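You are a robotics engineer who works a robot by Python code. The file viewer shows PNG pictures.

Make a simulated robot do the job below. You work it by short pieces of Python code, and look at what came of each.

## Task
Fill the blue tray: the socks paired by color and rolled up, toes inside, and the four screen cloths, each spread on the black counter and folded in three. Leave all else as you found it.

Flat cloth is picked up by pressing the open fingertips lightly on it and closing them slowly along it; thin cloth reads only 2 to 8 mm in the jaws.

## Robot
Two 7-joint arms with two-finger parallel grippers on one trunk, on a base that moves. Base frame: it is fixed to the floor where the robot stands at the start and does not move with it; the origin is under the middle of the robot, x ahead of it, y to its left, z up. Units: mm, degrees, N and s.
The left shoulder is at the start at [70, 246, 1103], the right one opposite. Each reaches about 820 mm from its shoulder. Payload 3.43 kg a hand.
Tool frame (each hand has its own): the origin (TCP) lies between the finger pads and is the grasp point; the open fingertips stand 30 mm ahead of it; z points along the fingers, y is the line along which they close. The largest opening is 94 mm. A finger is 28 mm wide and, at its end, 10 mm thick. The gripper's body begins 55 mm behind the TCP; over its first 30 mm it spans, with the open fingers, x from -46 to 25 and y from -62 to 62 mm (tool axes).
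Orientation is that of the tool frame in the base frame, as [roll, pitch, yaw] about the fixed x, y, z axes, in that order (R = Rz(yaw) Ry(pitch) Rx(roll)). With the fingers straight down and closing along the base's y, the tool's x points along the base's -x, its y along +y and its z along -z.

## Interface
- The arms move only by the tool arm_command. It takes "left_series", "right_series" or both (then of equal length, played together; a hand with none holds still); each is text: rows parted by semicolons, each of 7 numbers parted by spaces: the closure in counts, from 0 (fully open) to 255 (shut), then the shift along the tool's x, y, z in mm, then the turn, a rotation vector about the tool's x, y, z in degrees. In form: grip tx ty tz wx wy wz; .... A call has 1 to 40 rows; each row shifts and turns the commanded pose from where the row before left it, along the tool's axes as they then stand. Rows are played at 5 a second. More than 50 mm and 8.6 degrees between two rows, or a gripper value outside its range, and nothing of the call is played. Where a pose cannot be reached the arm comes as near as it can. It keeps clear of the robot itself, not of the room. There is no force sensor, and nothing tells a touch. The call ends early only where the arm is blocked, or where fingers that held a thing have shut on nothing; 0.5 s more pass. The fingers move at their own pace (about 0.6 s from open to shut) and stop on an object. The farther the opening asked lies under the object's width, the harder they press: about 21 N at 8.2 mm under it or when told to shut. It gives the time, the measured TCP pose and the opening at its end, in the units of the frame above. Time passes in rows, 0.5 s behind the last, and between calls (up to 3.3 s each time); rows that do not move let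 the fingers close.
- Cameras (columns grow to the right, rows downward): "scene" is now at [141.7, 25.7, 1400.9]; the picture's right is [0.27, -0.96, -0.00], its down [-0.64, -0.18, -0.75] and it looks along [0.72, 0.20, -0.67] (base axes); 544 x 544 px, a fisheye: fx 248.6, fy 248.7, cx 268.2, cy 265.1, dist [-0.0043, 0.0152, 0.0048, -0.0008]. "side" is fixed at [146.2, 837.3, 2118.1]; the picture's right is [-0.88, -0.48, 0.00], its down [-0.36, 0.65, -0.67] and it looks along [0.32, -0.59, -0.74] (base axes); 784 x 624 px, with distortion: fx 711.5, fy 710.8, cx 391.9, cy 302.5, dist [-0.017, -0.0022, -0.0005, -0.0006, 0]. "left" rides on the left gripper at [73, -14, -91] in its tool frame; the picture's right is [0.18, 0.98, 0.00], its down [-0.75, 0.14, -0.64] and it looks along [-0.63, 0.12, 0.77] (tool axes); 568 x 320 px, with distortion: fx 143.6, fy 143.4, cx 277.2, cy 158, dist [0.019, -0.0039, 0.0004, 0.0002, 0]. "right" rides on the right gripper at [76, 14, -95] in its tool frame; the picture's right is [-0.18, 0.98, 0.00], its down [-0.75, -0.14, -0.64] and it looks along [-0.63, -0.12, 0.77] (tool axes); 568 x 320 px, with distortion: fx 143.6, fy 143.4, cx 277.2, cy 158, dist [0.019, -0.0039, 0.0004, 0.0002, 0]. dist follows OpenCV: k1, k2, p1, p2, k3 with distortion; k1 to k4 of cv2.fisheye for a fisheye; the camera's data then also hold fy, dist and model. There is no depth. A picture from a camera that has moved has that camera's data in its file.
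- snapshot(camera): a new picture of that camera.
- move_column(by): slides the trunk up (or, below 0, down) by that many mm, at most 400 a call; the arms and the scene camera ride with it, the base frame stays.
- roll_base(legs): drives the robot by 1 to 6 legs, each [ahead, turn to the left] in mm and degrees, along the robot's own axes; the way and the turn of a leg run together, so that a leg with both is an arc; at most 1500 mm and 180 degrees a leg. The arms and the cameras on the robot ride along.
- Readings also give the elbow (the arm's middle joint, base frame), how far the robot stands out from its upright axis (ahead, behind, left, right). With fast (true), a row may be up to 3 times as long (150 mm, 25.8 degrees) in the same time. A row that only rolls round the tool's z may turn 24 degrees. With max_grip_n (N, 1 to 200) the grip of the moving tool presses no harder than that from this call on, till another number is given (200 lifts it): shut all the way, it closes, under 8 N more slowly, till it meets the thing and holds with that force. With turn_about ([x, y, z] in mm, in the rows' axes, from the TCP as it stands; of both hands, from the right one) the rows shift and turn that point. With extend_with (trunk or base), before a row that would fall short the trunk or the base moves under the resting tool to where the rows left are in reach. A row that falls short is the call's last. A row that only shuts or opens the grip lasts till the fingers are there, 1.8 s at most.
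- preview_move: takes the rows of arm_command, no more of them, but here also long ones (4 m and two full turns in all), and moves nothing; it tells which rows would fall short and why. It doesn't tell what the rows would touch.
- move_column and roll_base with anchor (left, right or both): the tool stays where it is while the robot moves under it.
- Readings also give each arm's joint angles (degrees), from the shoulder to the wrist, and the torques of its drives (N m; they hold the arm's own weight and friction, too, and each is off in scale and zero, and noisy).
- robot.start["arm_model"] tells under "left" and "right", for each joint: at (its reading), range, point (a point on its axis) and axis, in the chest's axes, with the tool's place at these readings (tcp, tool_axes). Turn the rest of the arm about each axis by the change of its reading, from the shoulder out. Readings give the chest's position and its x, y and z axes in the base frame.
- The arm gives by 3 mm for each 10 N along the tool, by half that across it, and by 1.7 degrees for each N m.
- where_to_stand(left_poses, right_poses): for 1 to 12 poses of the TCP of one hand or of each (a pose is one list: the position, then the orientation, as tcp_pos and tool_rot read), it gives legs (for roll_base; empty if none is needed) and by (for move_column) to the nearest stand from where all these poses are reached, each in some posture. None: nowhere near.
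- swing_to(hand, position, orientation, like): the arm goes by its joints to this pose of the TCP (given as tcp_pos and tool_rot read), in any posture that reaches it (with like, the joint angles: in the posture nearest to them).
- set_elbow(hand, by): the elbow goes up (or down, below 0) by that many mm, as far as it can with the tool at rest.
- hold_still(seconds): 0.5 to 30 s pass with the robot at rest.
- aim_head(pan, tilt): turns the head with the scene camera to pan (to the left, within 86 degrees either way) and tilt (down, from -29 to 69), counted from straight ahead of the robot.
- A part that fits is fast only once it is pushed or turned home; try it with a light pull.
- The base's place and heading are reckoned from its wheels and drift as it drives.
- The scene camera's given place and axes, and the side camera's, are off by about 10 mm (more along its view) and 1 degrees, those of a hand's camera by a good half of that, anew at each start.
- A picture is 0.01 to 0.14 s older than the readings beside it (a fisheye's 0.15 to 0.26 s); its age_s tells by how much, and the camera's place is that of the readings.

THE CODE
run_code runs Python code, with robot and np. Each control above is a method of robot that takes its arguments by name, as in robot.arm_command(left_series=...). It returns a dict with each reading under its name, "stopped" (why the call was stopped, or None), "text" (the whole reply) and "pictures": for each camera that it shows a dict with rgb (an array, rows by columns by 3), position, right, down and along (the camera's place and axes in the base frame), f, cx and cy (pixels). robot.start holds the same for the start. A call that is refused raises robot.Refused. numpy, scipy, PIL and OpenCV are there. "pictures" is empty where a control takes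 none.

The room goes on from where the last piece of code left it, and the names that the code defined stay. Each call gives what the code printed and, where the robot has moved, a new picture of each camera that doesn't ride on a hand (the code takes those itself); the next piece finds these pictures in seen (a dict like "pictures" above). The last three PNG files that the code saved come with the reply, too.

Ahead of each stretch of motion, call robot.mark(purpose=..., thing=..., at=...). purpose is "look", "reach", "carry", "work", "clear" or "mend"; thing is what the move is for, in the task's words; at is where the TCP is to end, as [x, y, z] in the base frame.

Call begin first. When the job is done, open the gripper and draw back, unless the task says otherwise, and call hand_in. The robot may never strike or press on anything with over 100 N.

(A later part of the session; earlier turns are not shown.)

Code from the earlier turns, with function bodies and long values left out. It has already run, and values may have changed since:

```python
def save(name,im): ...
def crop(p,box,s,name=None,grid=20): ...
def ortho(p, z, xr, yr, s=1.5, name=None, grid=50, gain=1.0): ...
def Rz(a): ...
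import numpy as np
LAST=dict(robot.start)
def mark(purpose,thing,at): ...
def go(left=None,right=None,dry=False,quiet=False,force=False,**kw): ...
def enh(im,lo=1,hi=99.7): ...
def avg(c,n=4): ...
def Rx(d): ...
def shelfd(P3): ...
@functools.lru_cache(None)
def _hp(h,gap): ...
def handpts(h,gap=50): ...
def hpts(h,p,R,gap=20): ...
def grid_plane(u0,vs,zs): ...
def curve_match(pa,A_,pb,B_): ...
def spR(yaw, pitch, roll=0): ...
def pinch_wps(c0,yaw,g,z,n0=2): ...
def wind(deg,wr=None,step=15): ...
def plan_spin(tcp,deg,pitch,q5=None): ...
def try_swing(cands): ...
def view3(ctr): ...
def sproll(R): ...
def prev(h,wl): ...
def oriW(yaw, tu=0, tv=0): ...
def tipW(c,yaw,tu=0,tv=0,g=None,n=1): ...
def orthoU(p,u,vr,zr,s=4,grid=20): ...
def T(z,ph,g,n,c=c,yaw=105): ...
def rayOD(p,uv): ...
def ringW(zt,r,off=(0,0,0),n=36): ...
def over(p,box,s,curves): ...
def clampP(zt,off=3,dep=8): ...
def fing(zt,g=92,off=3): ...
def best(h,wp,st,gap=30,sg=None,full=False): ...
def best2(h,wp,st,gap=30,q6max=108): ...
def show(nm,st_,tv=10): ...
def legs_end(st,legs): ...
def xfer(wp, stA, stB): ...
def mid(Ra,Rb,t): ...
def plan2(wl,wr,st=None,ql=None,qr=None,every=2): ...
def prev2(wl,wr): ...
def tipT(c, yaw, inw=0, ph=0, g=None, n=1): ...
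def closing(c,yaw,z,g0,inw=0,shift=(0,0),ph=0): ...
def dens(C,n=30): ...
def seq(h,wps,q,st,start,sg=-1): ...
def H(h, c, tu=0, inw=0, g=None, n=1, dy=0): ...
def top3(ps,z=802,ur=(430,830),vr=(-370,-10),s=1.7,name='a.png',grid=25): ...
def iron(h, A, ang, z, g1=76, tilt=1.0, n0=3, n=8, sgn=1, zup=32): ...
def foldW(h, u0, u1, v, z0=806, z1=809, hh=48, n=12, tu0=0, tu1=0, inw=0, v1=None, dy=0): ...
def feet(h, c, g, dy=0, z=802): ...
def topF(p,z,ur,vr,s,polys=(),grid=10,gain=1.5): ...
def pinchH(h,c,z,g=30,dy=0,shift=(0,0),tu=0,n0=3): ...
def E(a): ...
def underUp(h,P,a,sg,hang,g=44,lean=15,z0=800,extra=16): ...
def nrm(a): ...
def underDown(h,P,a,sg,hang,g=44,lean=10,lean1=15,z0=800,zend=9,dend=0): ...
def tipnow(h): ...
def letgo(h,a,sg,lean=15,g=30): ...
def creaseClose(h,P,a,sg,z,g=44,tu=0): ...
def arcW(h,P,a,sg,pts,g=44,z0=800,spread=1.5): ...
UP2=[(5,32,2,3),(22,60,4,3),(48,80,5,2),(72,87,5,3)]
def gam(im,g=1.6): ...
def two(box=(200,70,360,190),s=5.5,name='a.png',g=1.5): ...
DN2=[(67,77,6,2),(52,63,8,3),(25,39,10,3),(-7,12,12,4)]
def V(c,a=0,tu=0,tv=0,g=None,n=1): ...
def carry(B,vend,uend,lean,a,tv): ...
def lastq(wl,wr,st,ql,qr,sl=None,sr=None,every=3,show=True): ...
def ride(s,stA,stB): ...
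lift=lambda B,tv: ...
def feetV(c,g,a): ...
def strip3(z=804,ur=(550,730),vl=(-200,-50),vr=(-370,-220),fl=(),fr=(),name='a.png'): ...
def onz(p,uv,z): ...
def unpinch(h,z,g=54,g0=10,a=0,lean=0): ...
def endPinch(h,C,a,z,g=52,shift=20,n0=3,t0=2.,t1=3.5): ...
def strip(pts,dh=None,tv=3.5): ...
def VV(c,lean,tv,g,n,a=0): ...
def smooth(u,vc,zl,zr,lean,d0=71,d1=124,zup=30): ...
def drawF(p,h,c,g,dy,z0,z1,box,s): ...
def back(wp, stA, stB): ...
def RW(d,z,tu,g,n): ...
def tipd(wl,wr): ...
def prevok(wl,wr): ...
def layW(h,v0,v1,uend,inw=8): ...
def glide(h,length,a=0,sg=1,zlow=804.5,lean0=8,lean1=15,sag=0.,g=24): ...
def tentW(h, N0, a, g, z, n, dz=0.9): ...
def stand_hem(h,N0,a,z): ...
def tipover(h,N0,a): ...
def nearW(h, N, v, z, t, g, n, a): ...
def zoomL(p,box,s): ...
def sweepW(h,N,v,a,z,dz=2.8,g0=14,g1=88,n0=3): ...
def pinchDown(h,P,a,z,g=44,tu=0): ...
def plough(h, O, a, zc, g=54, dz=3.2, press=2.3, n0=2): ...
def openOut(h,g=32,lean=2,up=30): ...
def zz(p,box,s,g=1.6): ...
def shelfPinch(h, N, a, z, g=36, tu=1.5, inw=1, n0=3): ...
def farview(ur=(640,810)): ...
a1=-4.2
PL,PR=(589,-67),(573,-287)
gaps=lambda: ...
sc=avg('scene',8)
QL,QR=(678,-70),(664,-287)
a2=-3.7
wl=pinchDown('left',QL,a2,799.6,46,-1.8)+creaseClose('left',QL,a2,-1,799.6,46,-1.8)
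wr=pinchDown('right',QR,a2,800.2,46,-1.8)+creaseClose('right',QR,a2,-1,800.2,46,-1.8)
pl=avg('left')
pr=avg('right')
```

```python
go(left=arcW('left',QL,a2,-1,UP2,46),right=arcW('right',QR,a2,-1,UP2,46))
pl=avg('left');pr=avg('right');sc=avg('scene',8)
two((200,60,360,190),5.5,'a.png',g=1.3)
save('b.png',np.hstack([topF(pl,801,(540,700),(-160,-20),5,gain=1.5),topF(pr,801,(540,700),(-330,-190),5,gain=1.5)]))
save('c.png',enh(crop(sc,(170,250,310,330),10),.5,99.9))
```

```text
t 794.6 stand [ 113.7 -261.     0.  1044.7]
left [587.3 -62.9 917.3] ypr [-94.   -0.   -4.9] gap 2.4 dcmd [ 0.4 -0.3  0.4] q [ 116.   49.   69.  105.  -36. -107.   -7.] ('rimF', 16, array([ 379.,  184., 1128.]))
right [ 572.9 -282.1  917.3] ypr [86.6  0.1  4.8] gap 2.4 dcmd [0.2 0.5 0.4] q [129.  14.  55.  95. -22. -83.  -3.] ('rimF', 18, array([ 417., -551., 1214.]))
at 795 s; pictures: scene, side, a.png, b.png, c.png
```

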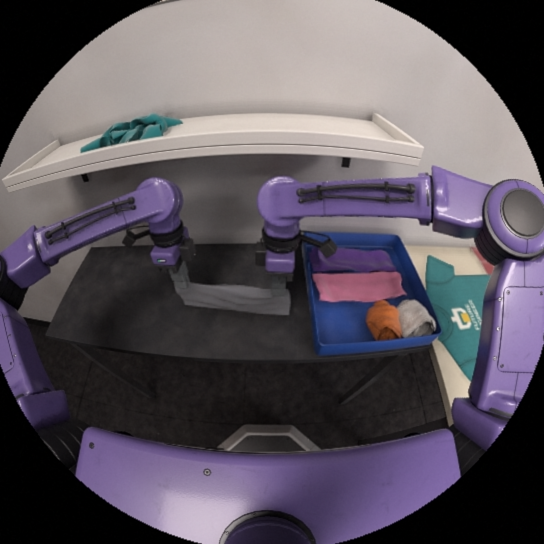

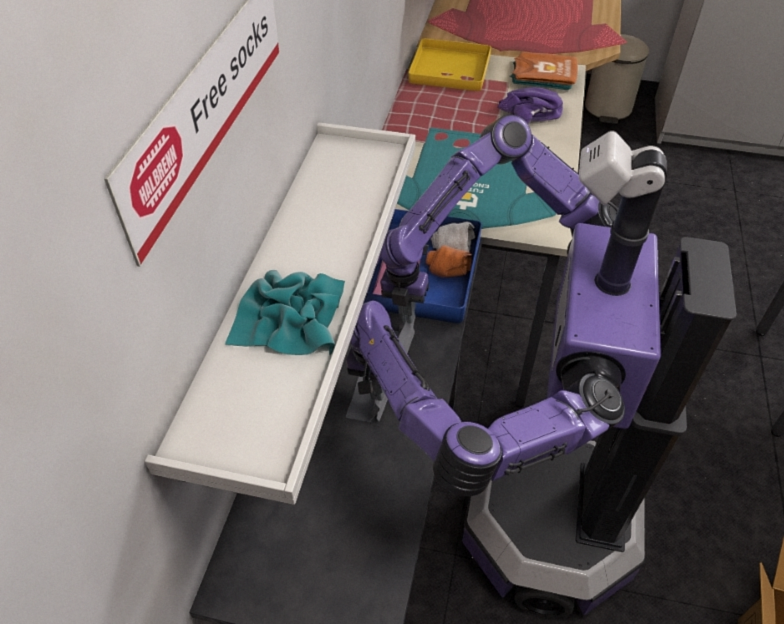

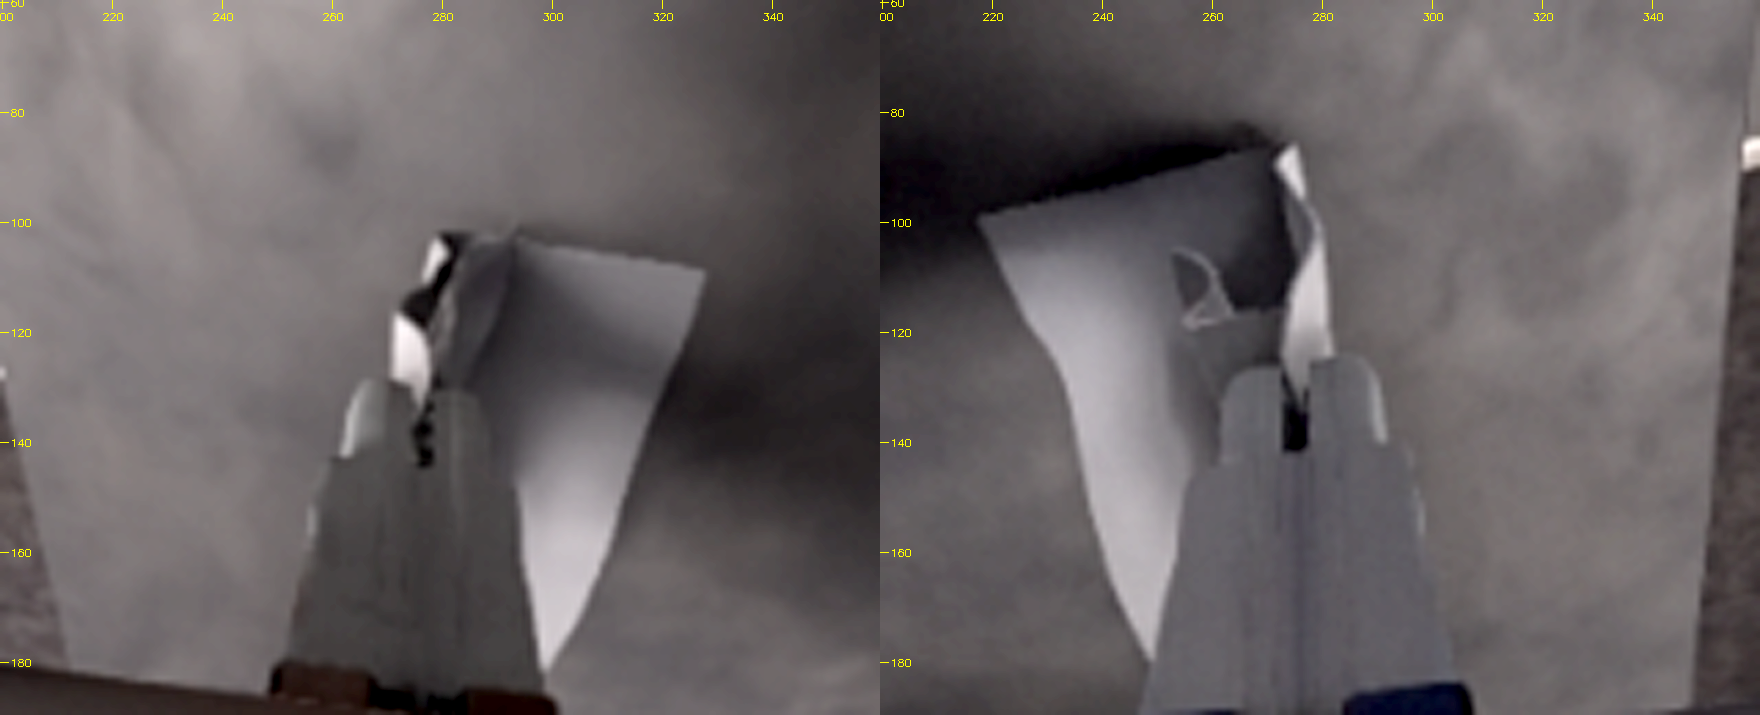

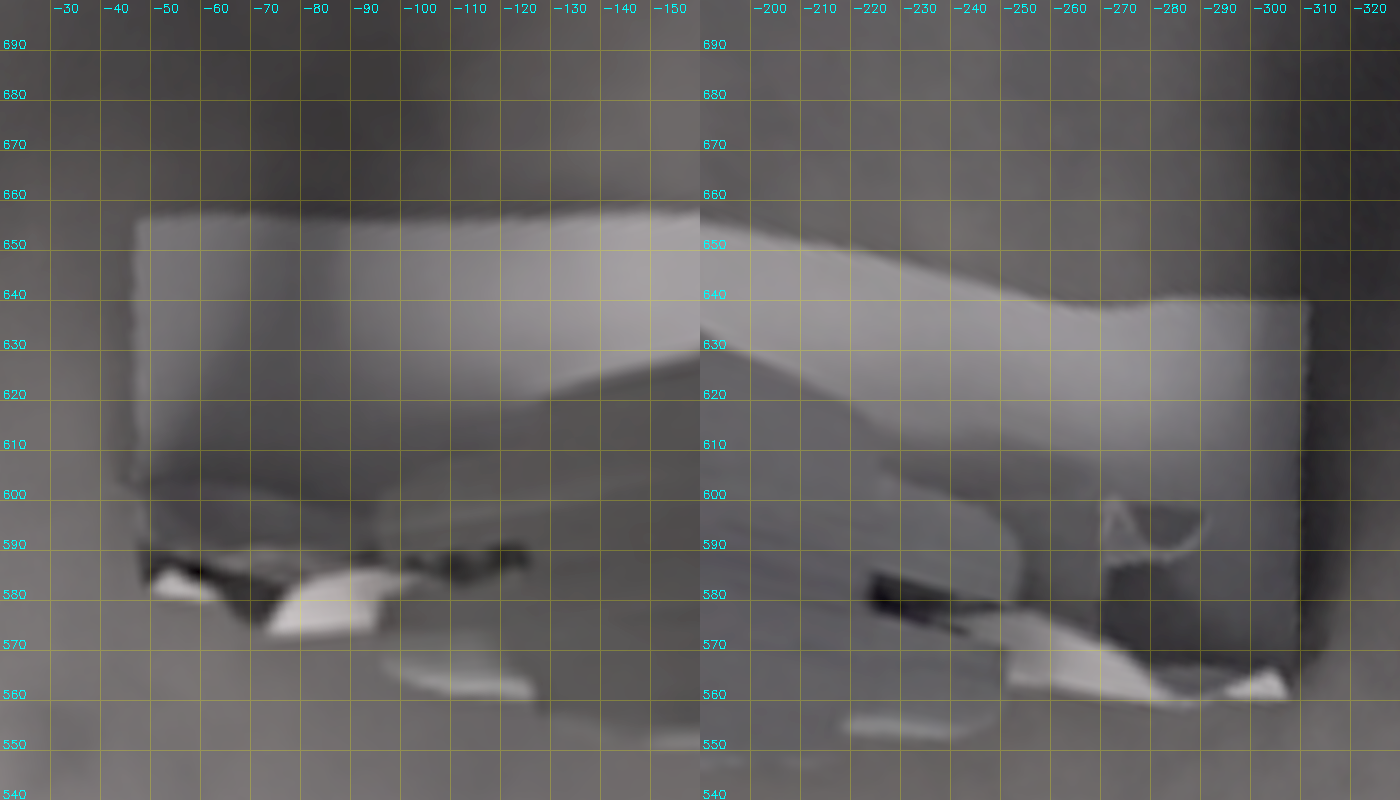

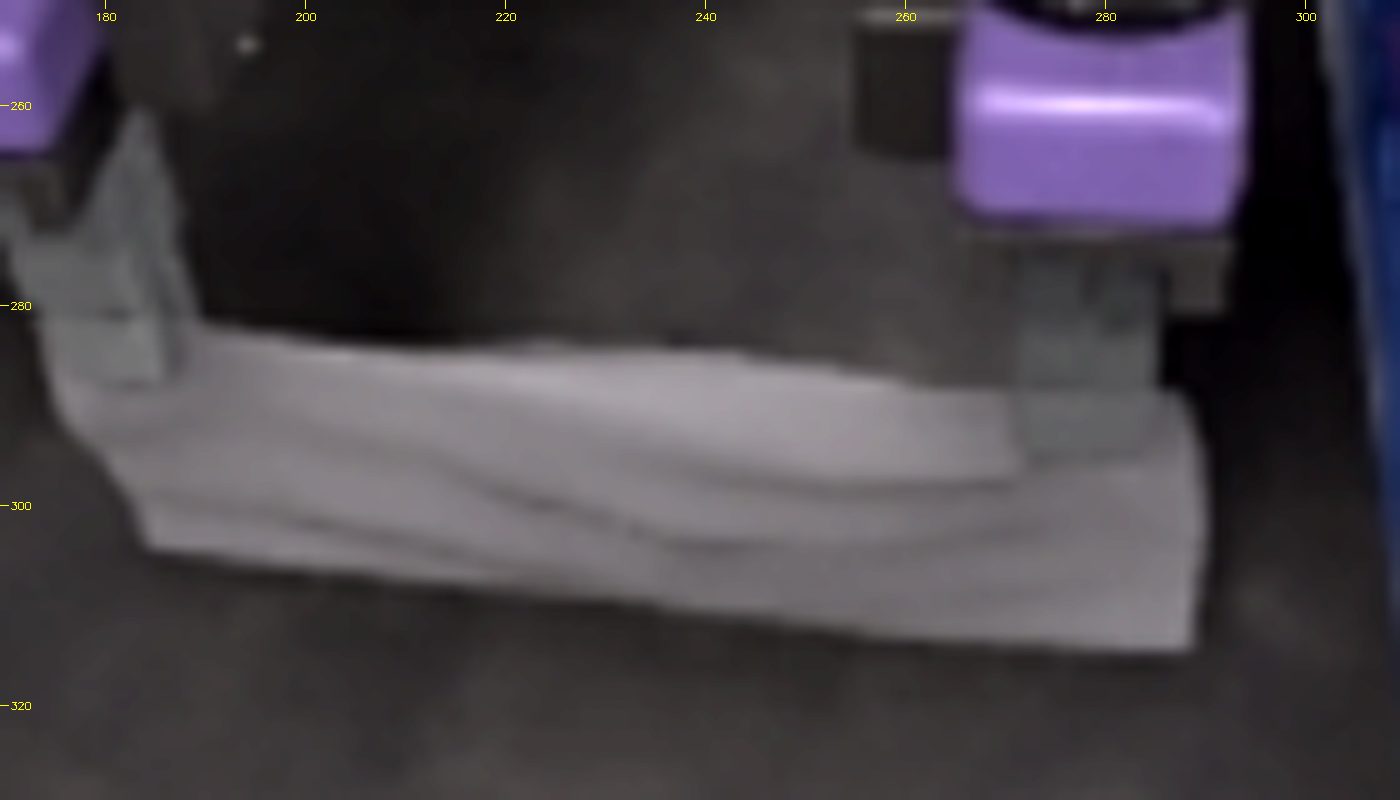

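```python
go(left=arcW('left',QL,a2,-1,DN2,46),right=arcW('right',QR,a2,-1,DN2,46))
pl=avg('left');pr=avg('right');sc=avg('scene',8)
two((190,70,370,190),5,'a.png',g=1.3)
save('b.png',np.hstack([topF(pl,804,(540,700),(-160,-20),5,gain=1.5),topF(pr,804,(540,700),(-330,-190),5,gain=1.5)]))
save('c.png',enh(crop(sc,(170,250,310,330),10),.5,99.9))
```

```text
t 798.3 stand [ 113.3 -261.     0.  1044.7]
left [669.5 -68.2 842.2] ypr [-93.9  -0.1 -12. ] gap 2.4 dcmd [ 0.1 -0.3  0.9] q [ 102.   33.   68.   76.  -35. -107.  -21.] ('wall', 62, array([ 438.,  118., 1089.]))
right [ 654.9 -287.   841.7] ypr [86.5 -0.1 12. ] gap 2.4 dcmd [-0.3  0.9  0.4] q [111.   5.  52.  66. -17. -92. -15.] ('trayL', 49, array([ 461., -507., 1132.]))
at 798 s; pictures: scene, side, a.png, b.png, c.png
```

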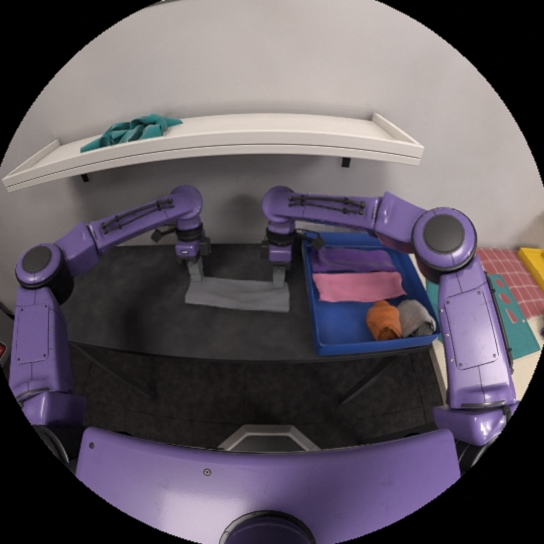

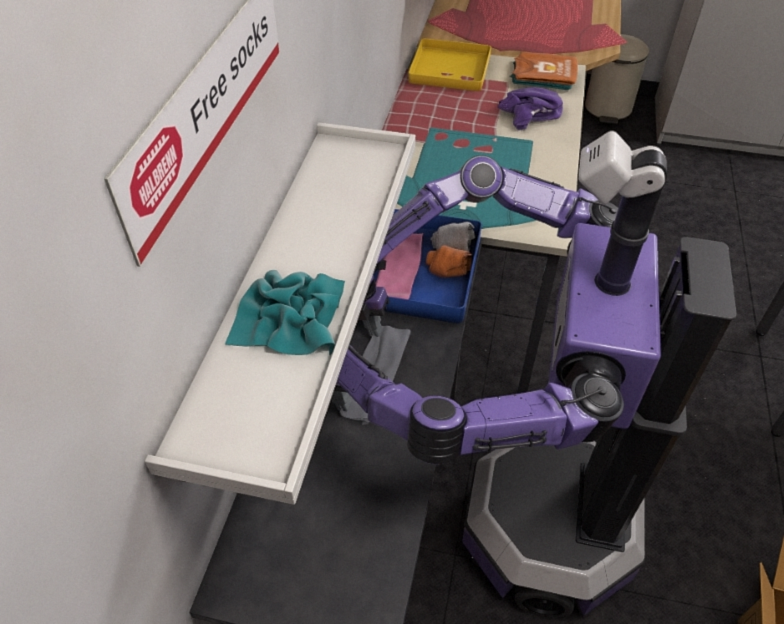

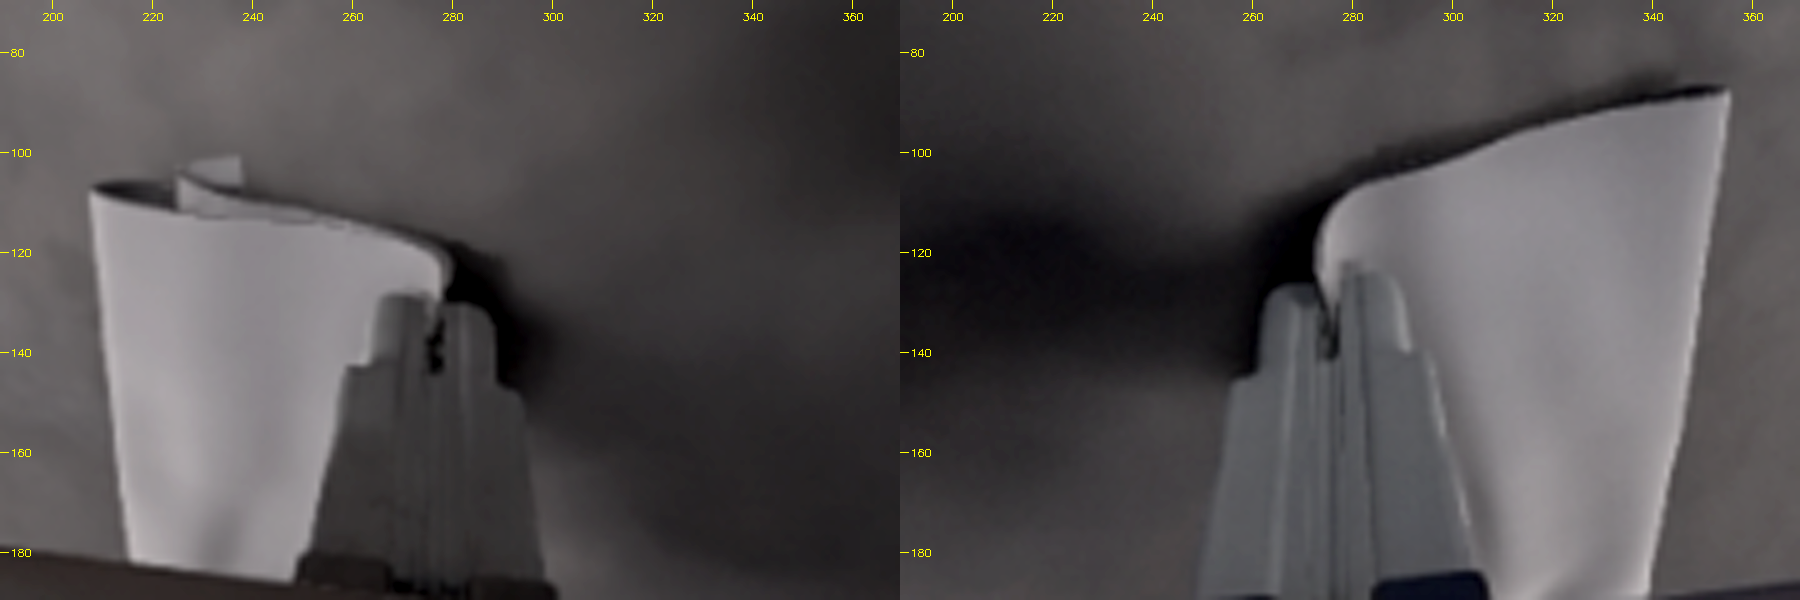

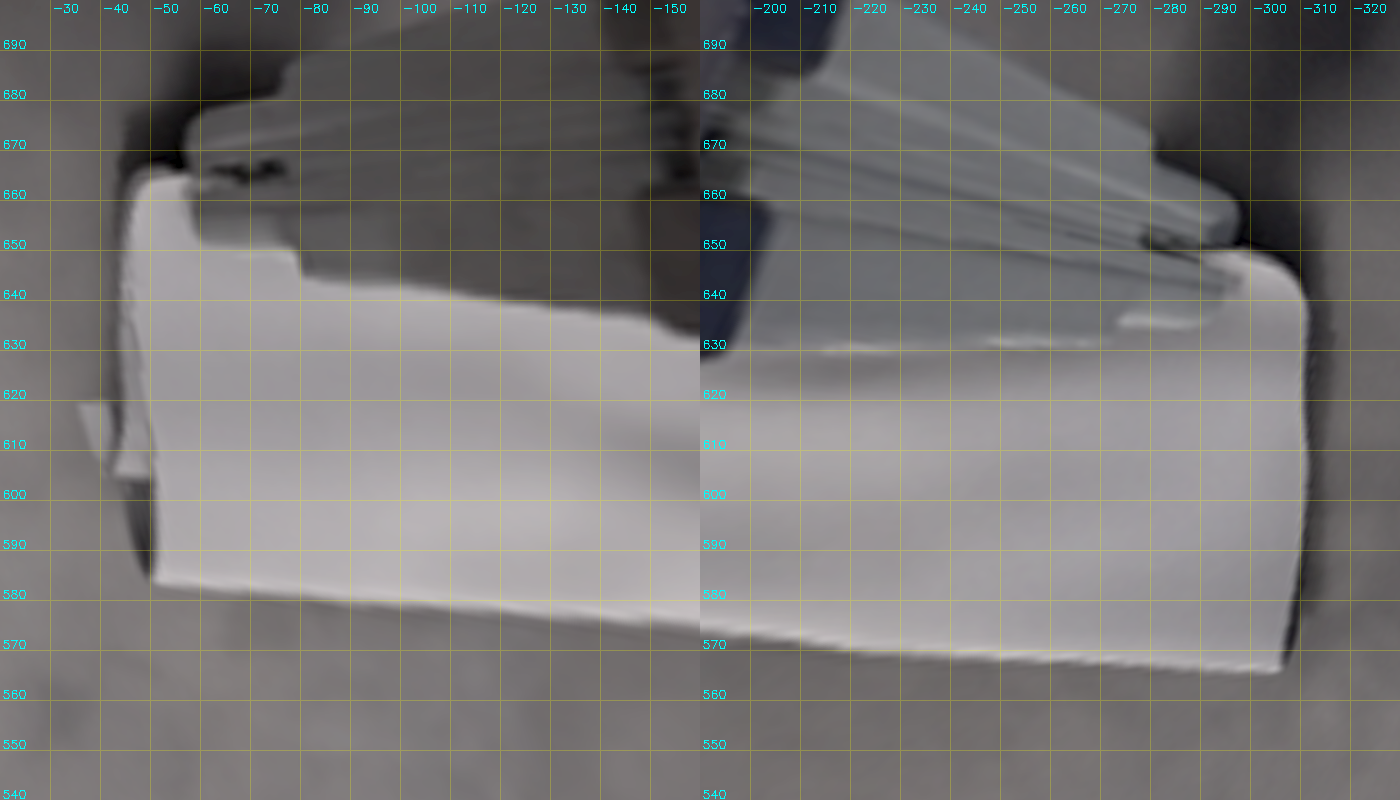

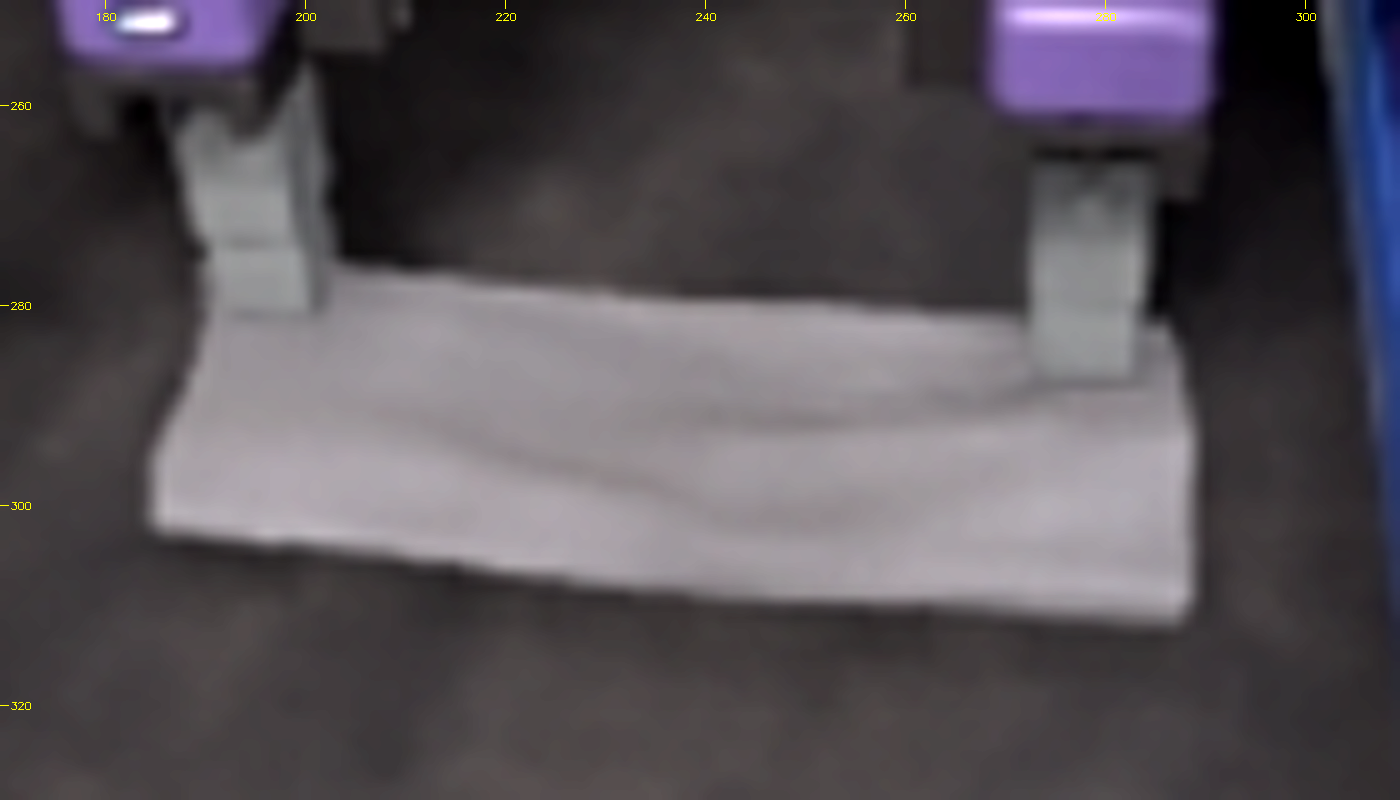

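```python
a3=-4.
wl=letgo('left',a2,-1,12)+[V((652,-68,846),-50,0,-1,48,4),V((628,-68,832),a3,0,-3,56,5)]
wr=letgo('right',a2,-1,12)+[V((636,-287,846),42,0,1,48,4),V((611,-289,832),a3,0,3,54,5)]
assert go(left=wl,right=wr,dry=True) and prevok(wl,wr)
mark('reach','folded grey screen cloth',(620,-178,862))
go(left=wl,right=wr)
pl=avg('left');pr=avg('right');sc=avg('scene',8)
CL,CR=(628,-68),(611,-289)
save('a.png',np.hstack([topF(pl,804,(545,705),(-160,-10),5.5,feetV(CL,56,a3),gain=1.6),topF(pr,804,(545,705),(-345,-195),5.5,feetV(CR,54,a3),gain=1.6)]))
two((190,60,370,190),5,'b.png',g=1.3)
save('c.png',enh(crop(sc,(170,250,310,330),10),.5,99.9))
```

```text
left step [14.2  5.5] added 9 left rows 25 bad [] clear (('shelf', 57), 12) margin 44.0 J4 maxdq 6.0 qend [106.  47.  71. 100. -50. -95.  74.] elb [ 394.  180. 1096.]
right step [14.2  5.5] added 9 right rows 25 bad [] clear (('trayL', 25), 24) margin 24.0 J2 maxdq 6.0 qend [135.   1.  36.  93. -14. -60.  65.] elb [ 406. -497. 1232.]
every row is in reach
t 803.8 stand [ 113.5 -260.9    0.  1044.2]
left [629.  -66.7 862.2] ypr [-4.1  0.2 -2.6] gap 55.4 dcmd [ 1.  -0.2  0.2] q [121.  42.  53. 100. -44. -83.  67.] ('rimF', 66, array([ 392.,  160., 1148.]))
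right [ 611.6 -289.1  862.5] ypr [-3.7 -0.2  2.8] gap 52.4 dcmd [0.6 1.5 0.5] q [136.  -1.  34.  92. -10. -59.  62.] ('trayL', 27, array([ 402., -486., 1236.]))
at 804 s; pictures: scene, side, a.png, b.png, c.png
```

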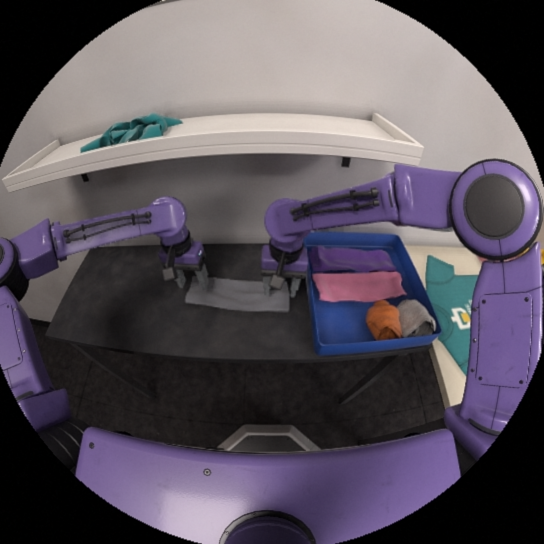

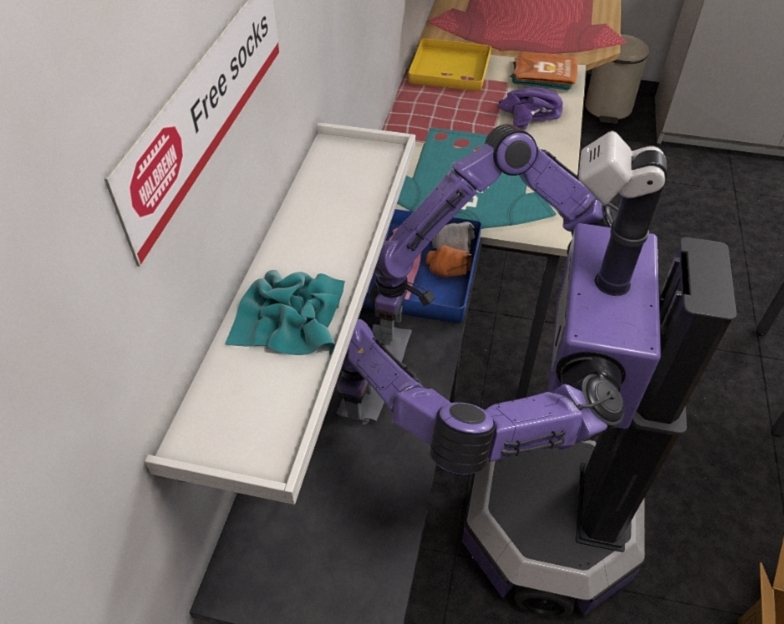

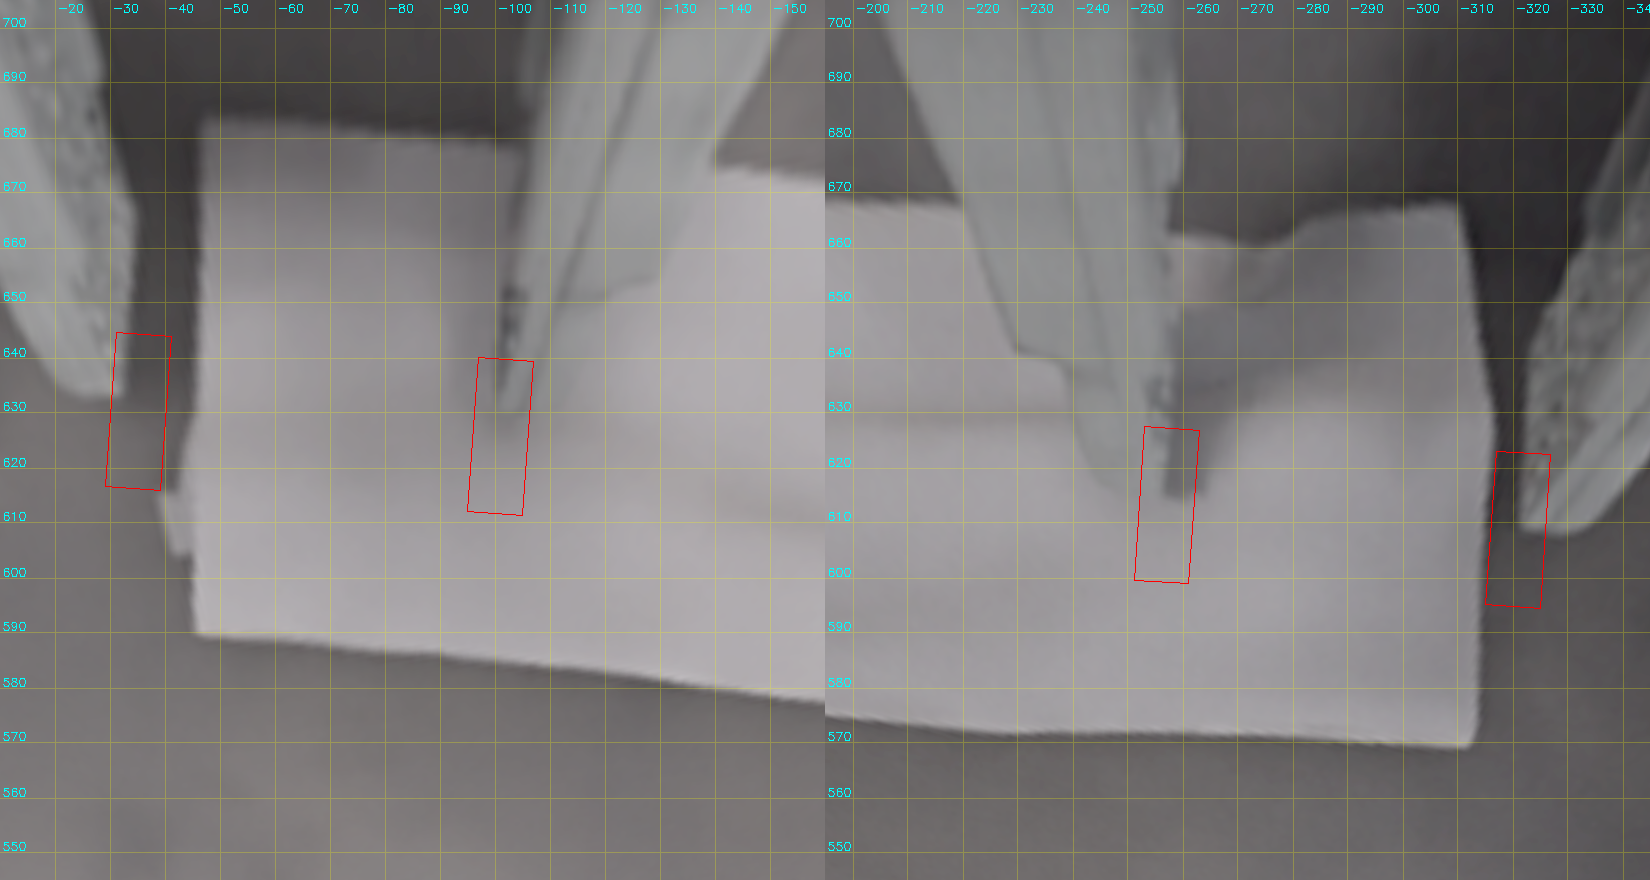

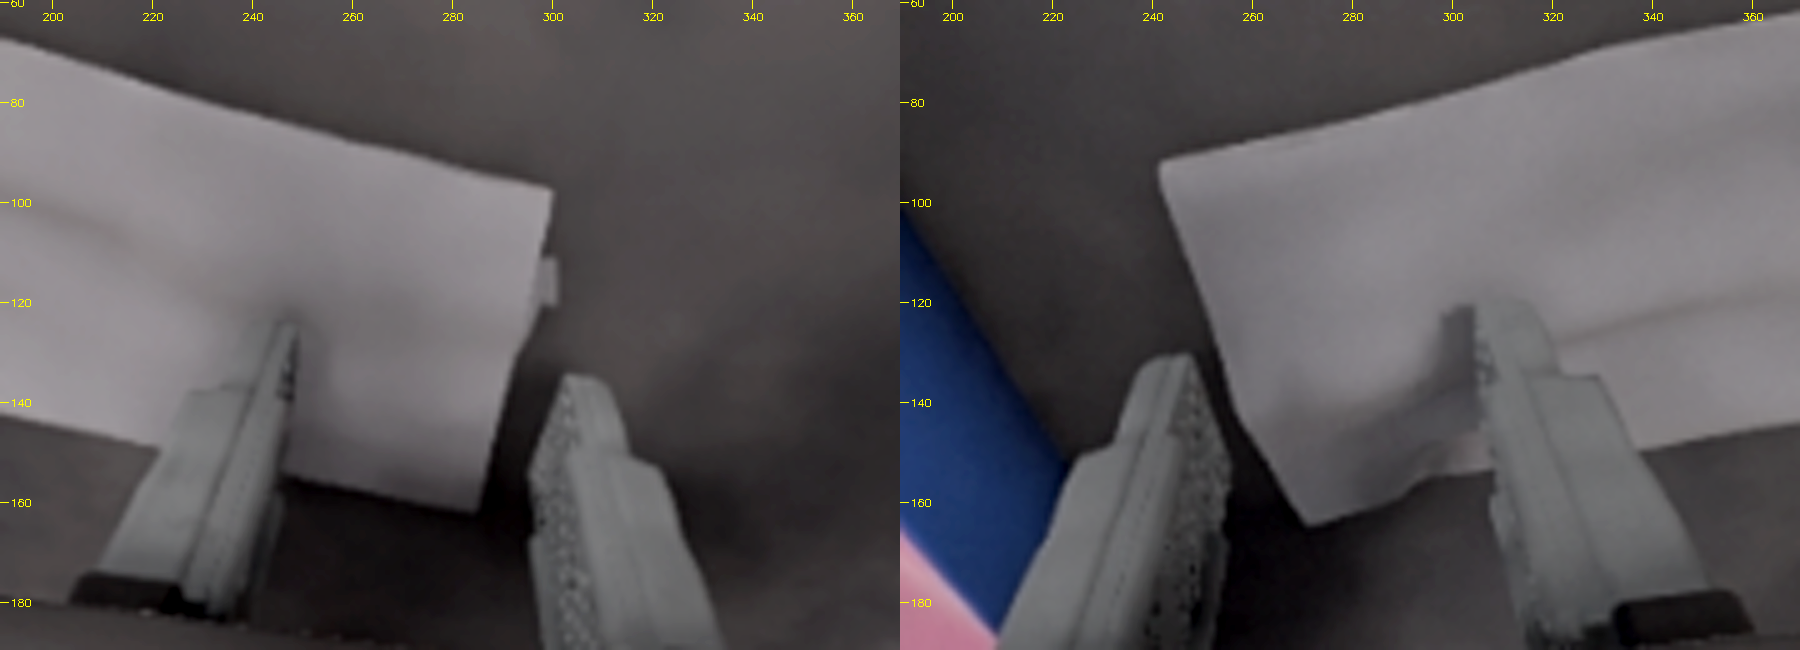

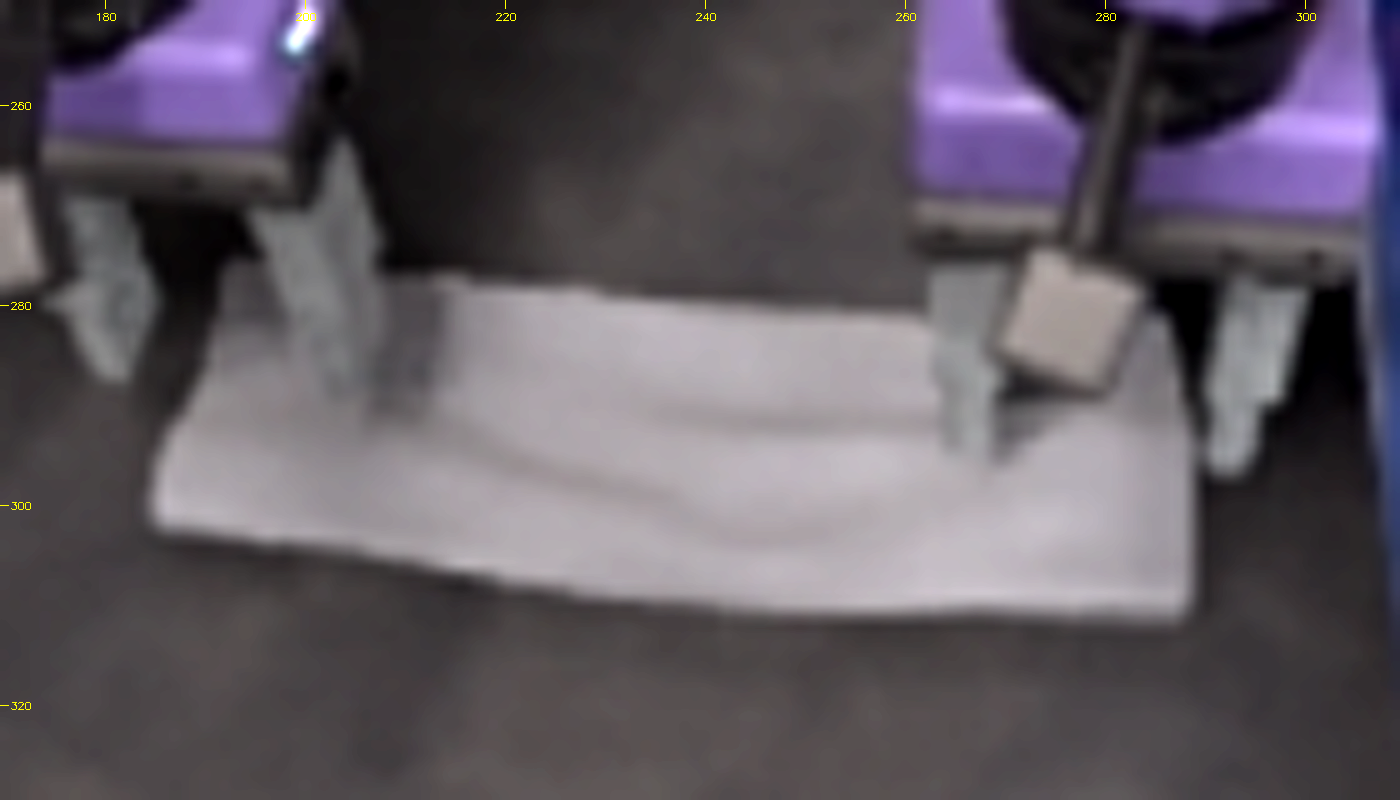

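```python
wl=plough('left',(635,-39.5),a3,798.7,55,dz=3.2); wr=plough('right',(603,-318),a3,799.4,54,dz=3.6)
assert go(left=wl,right=wr,dry=True)
go(left=wl,right=wr)
pl=avg('left');pr=avg('right');sc=avg('scene',8)
two((200,60,360,190),5.5,'b.png',g=1.3)
save('c.png',enh(crop(sc,(170,250,310,330),10),.5,99.9))
```

```text
left step [11.   0.5] added 0 left rows 18 bad [] clear (('rimF', 74), 0) margin 45.0 J4 maxdq 2.0 qend [115.  40.  54.  99. -47. -76.  65.] elb [ 405.  153. 1131.]
right step [10.7  0.4] added 0 right rows 18 bad [] clear (('trayL', 21), 2) margin 19.0 J2 maxdq 3.0 qend [134.  -4.  32.  92.  -8. -51.  58.] elb [ 409. -469. 1224.]
t 807.4 stand [ 1.1260e+02 -2.6100e+02  1.0000e-01  1.0445e+03]
left [631.7 -86.9 831.4] ypr [-4.1  0.5 -5.6] gap 6.2 dcmd [0.2 0.3 2. ] q [116.  40.  54.  99. -47. -76.  65.] ('top', 80, array([ 404.,  153., 1132.]))
right [ 606.1 -270.5  832.2] ypr [-3.8  0.1  6. ] gap 5.9 dcmd [-0.4  0.8  2.1] q [132.  -2.  34.  93. -13. -52.  62.] ('trayL', 30, array([ 413., -481., 1221.]))
at 808 s; pictures: scene, side, b.png, c.png
```

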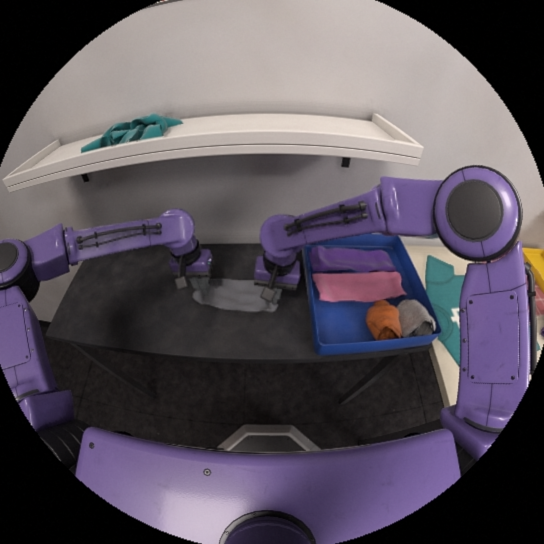

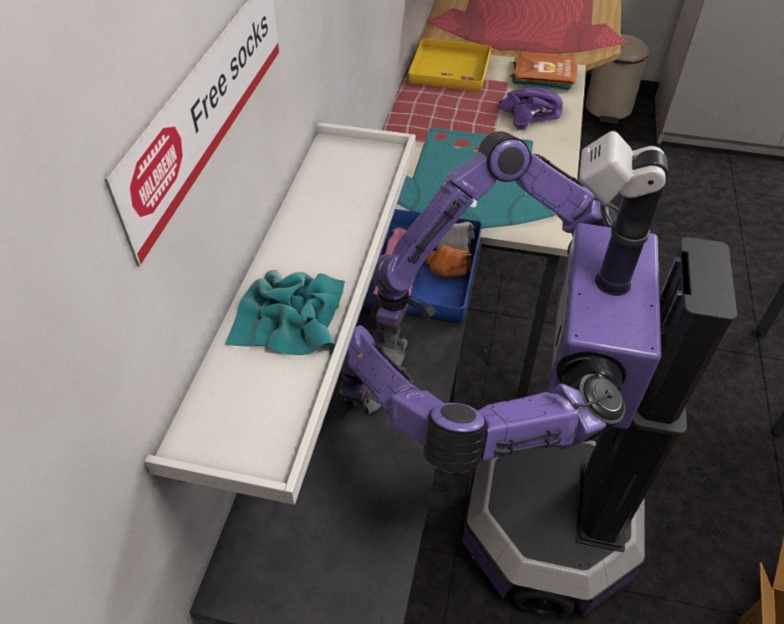

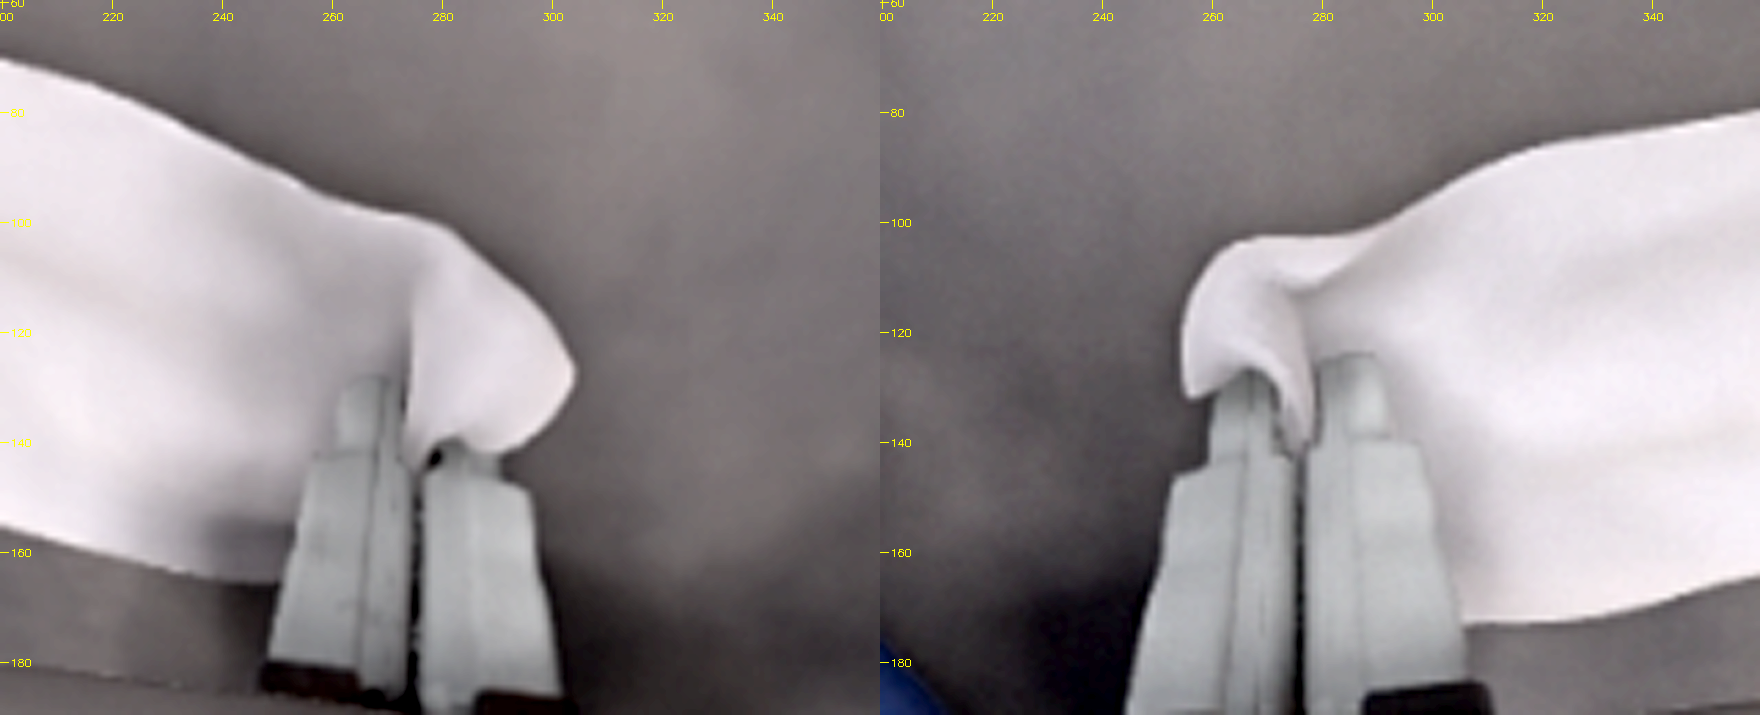

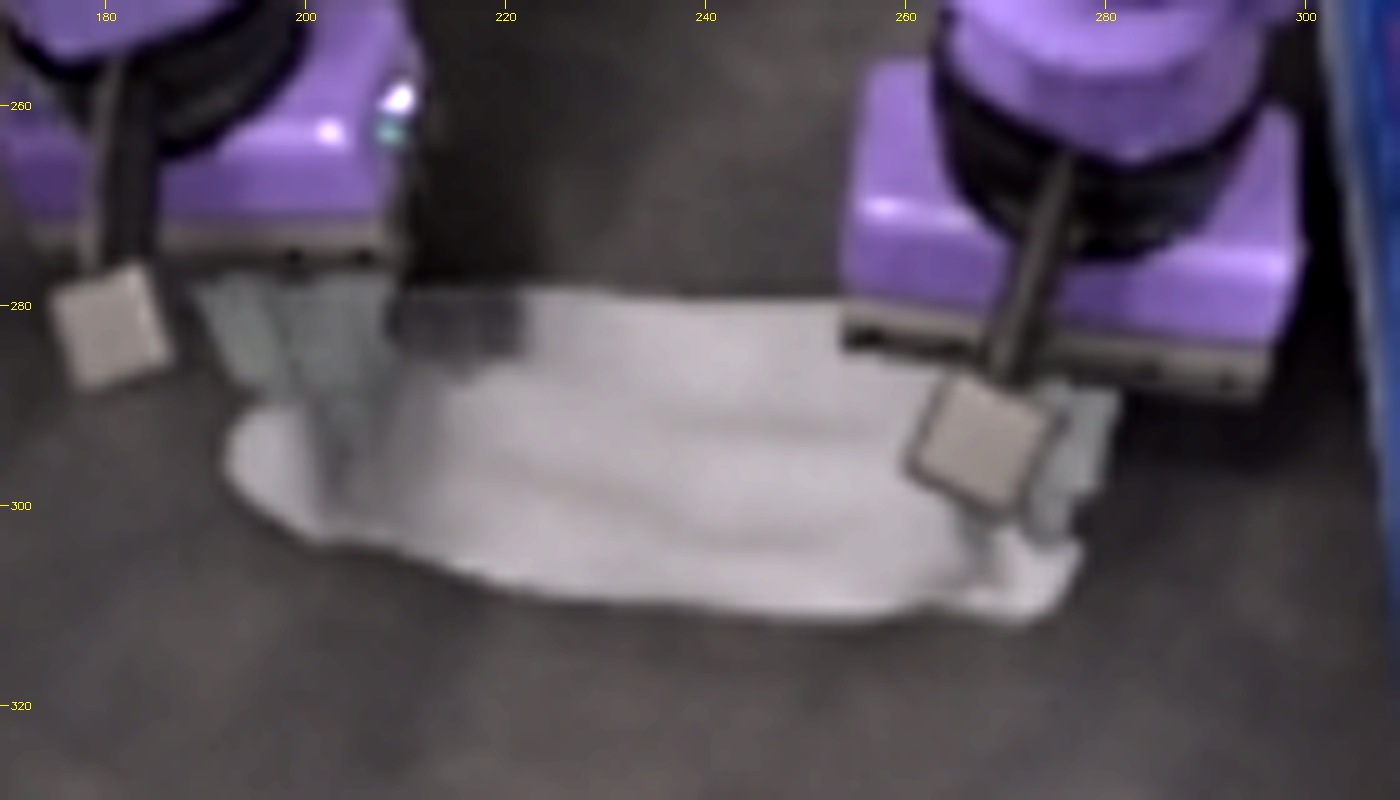

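```python
tl,tr=tipnow('left'),tipnow('right'); cc=(tl+tr)/2; dvec=(tl-tr)[:2]/2; DU=float(dvec@E(a3)); DH=float(dvec@nrm(a3)); print(cc,DU,DH)
def strip2(pts,tv=3.5,dz=(0,0)):
    L=[];R_=[]
    for u,v,z,a,t,n,d in pts:
        for lst,s,k in((L,1,0),(R_,-1,1)):
            R=Rz(a)@oriW(0,t,-s*tv); p=np.array([u,v])+s*(nrm(a)*d+E(a)*DU); lst.append((n,np.array([*p,z+dz[k]])-30*R[:,2],R,0))
    return L,R_
mark('carry','folded grey screen cloth',(641,-519,845))
wl,wr=strip2([(cc[0]-1,cc[1]-1,815,a3,1,2,DH),(cc[0]-4,cc[1]-12,852,a3+2,7,3,DH+1.5),(607,-228,896,2,16,5,DH+3)],tv=4.5)
assert go(left=wl,right=wr,dry=True)
go(left=wl,right=wr)
pl=avg('left');pr=avg('right');sc=avg('scene',8);sd=avg('side',4)
two((150,20,410,200),3.5,'b.png',g=1.3)
save('c.png',enh(crop(sc,(180,240,320,330),10),.5,99.9))
```

```text
[ 618.96512176 -179.24878203  799.89075617] 6.247435835287748 89.52689757858653
left step [14.1  2.2] added 0 left rows 10 bad [] clear (('rimF', 35), 8) margin 29.0 J4 maxdq 3.0 qend [133.  39.  54. 115. -56. -73.  90.] elb [ 370.  150. 1194.]
right step [14.3  2.1] added 0 right rows 10 bad [] clear (('trayL', 34), 0) margin 18.0 J1 maxdq 3.0 qend [152.   8.  34. 111. -28. -45.  65.] elb [ 338. -532. 1289.]
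t 810.1 stand [ 113.7 -260.9    0.  1044.8]
left [ 602.4 -134.   924.9] ypr [ 1.4 15.7 -3.9] gap 5.7 dcmd [ 0.7 -0.7  0.2] q [132.  39.  55. 115. -56. -74.  89.] ('rimF', 36, array([ 373.,  149., 1193.]))
right [ 596.2 -322.3  925.2] ypr [ 2.2 16.1  4.5] gap 4.9 dcmd [0.4 1.  0.5] q [154.   5.  32. 111. -23. -42.  60.] ('rimF', 40, array([ 331., -517., 1296.]))
at 810 s; pictures: scene, side, b.png, c.png
```

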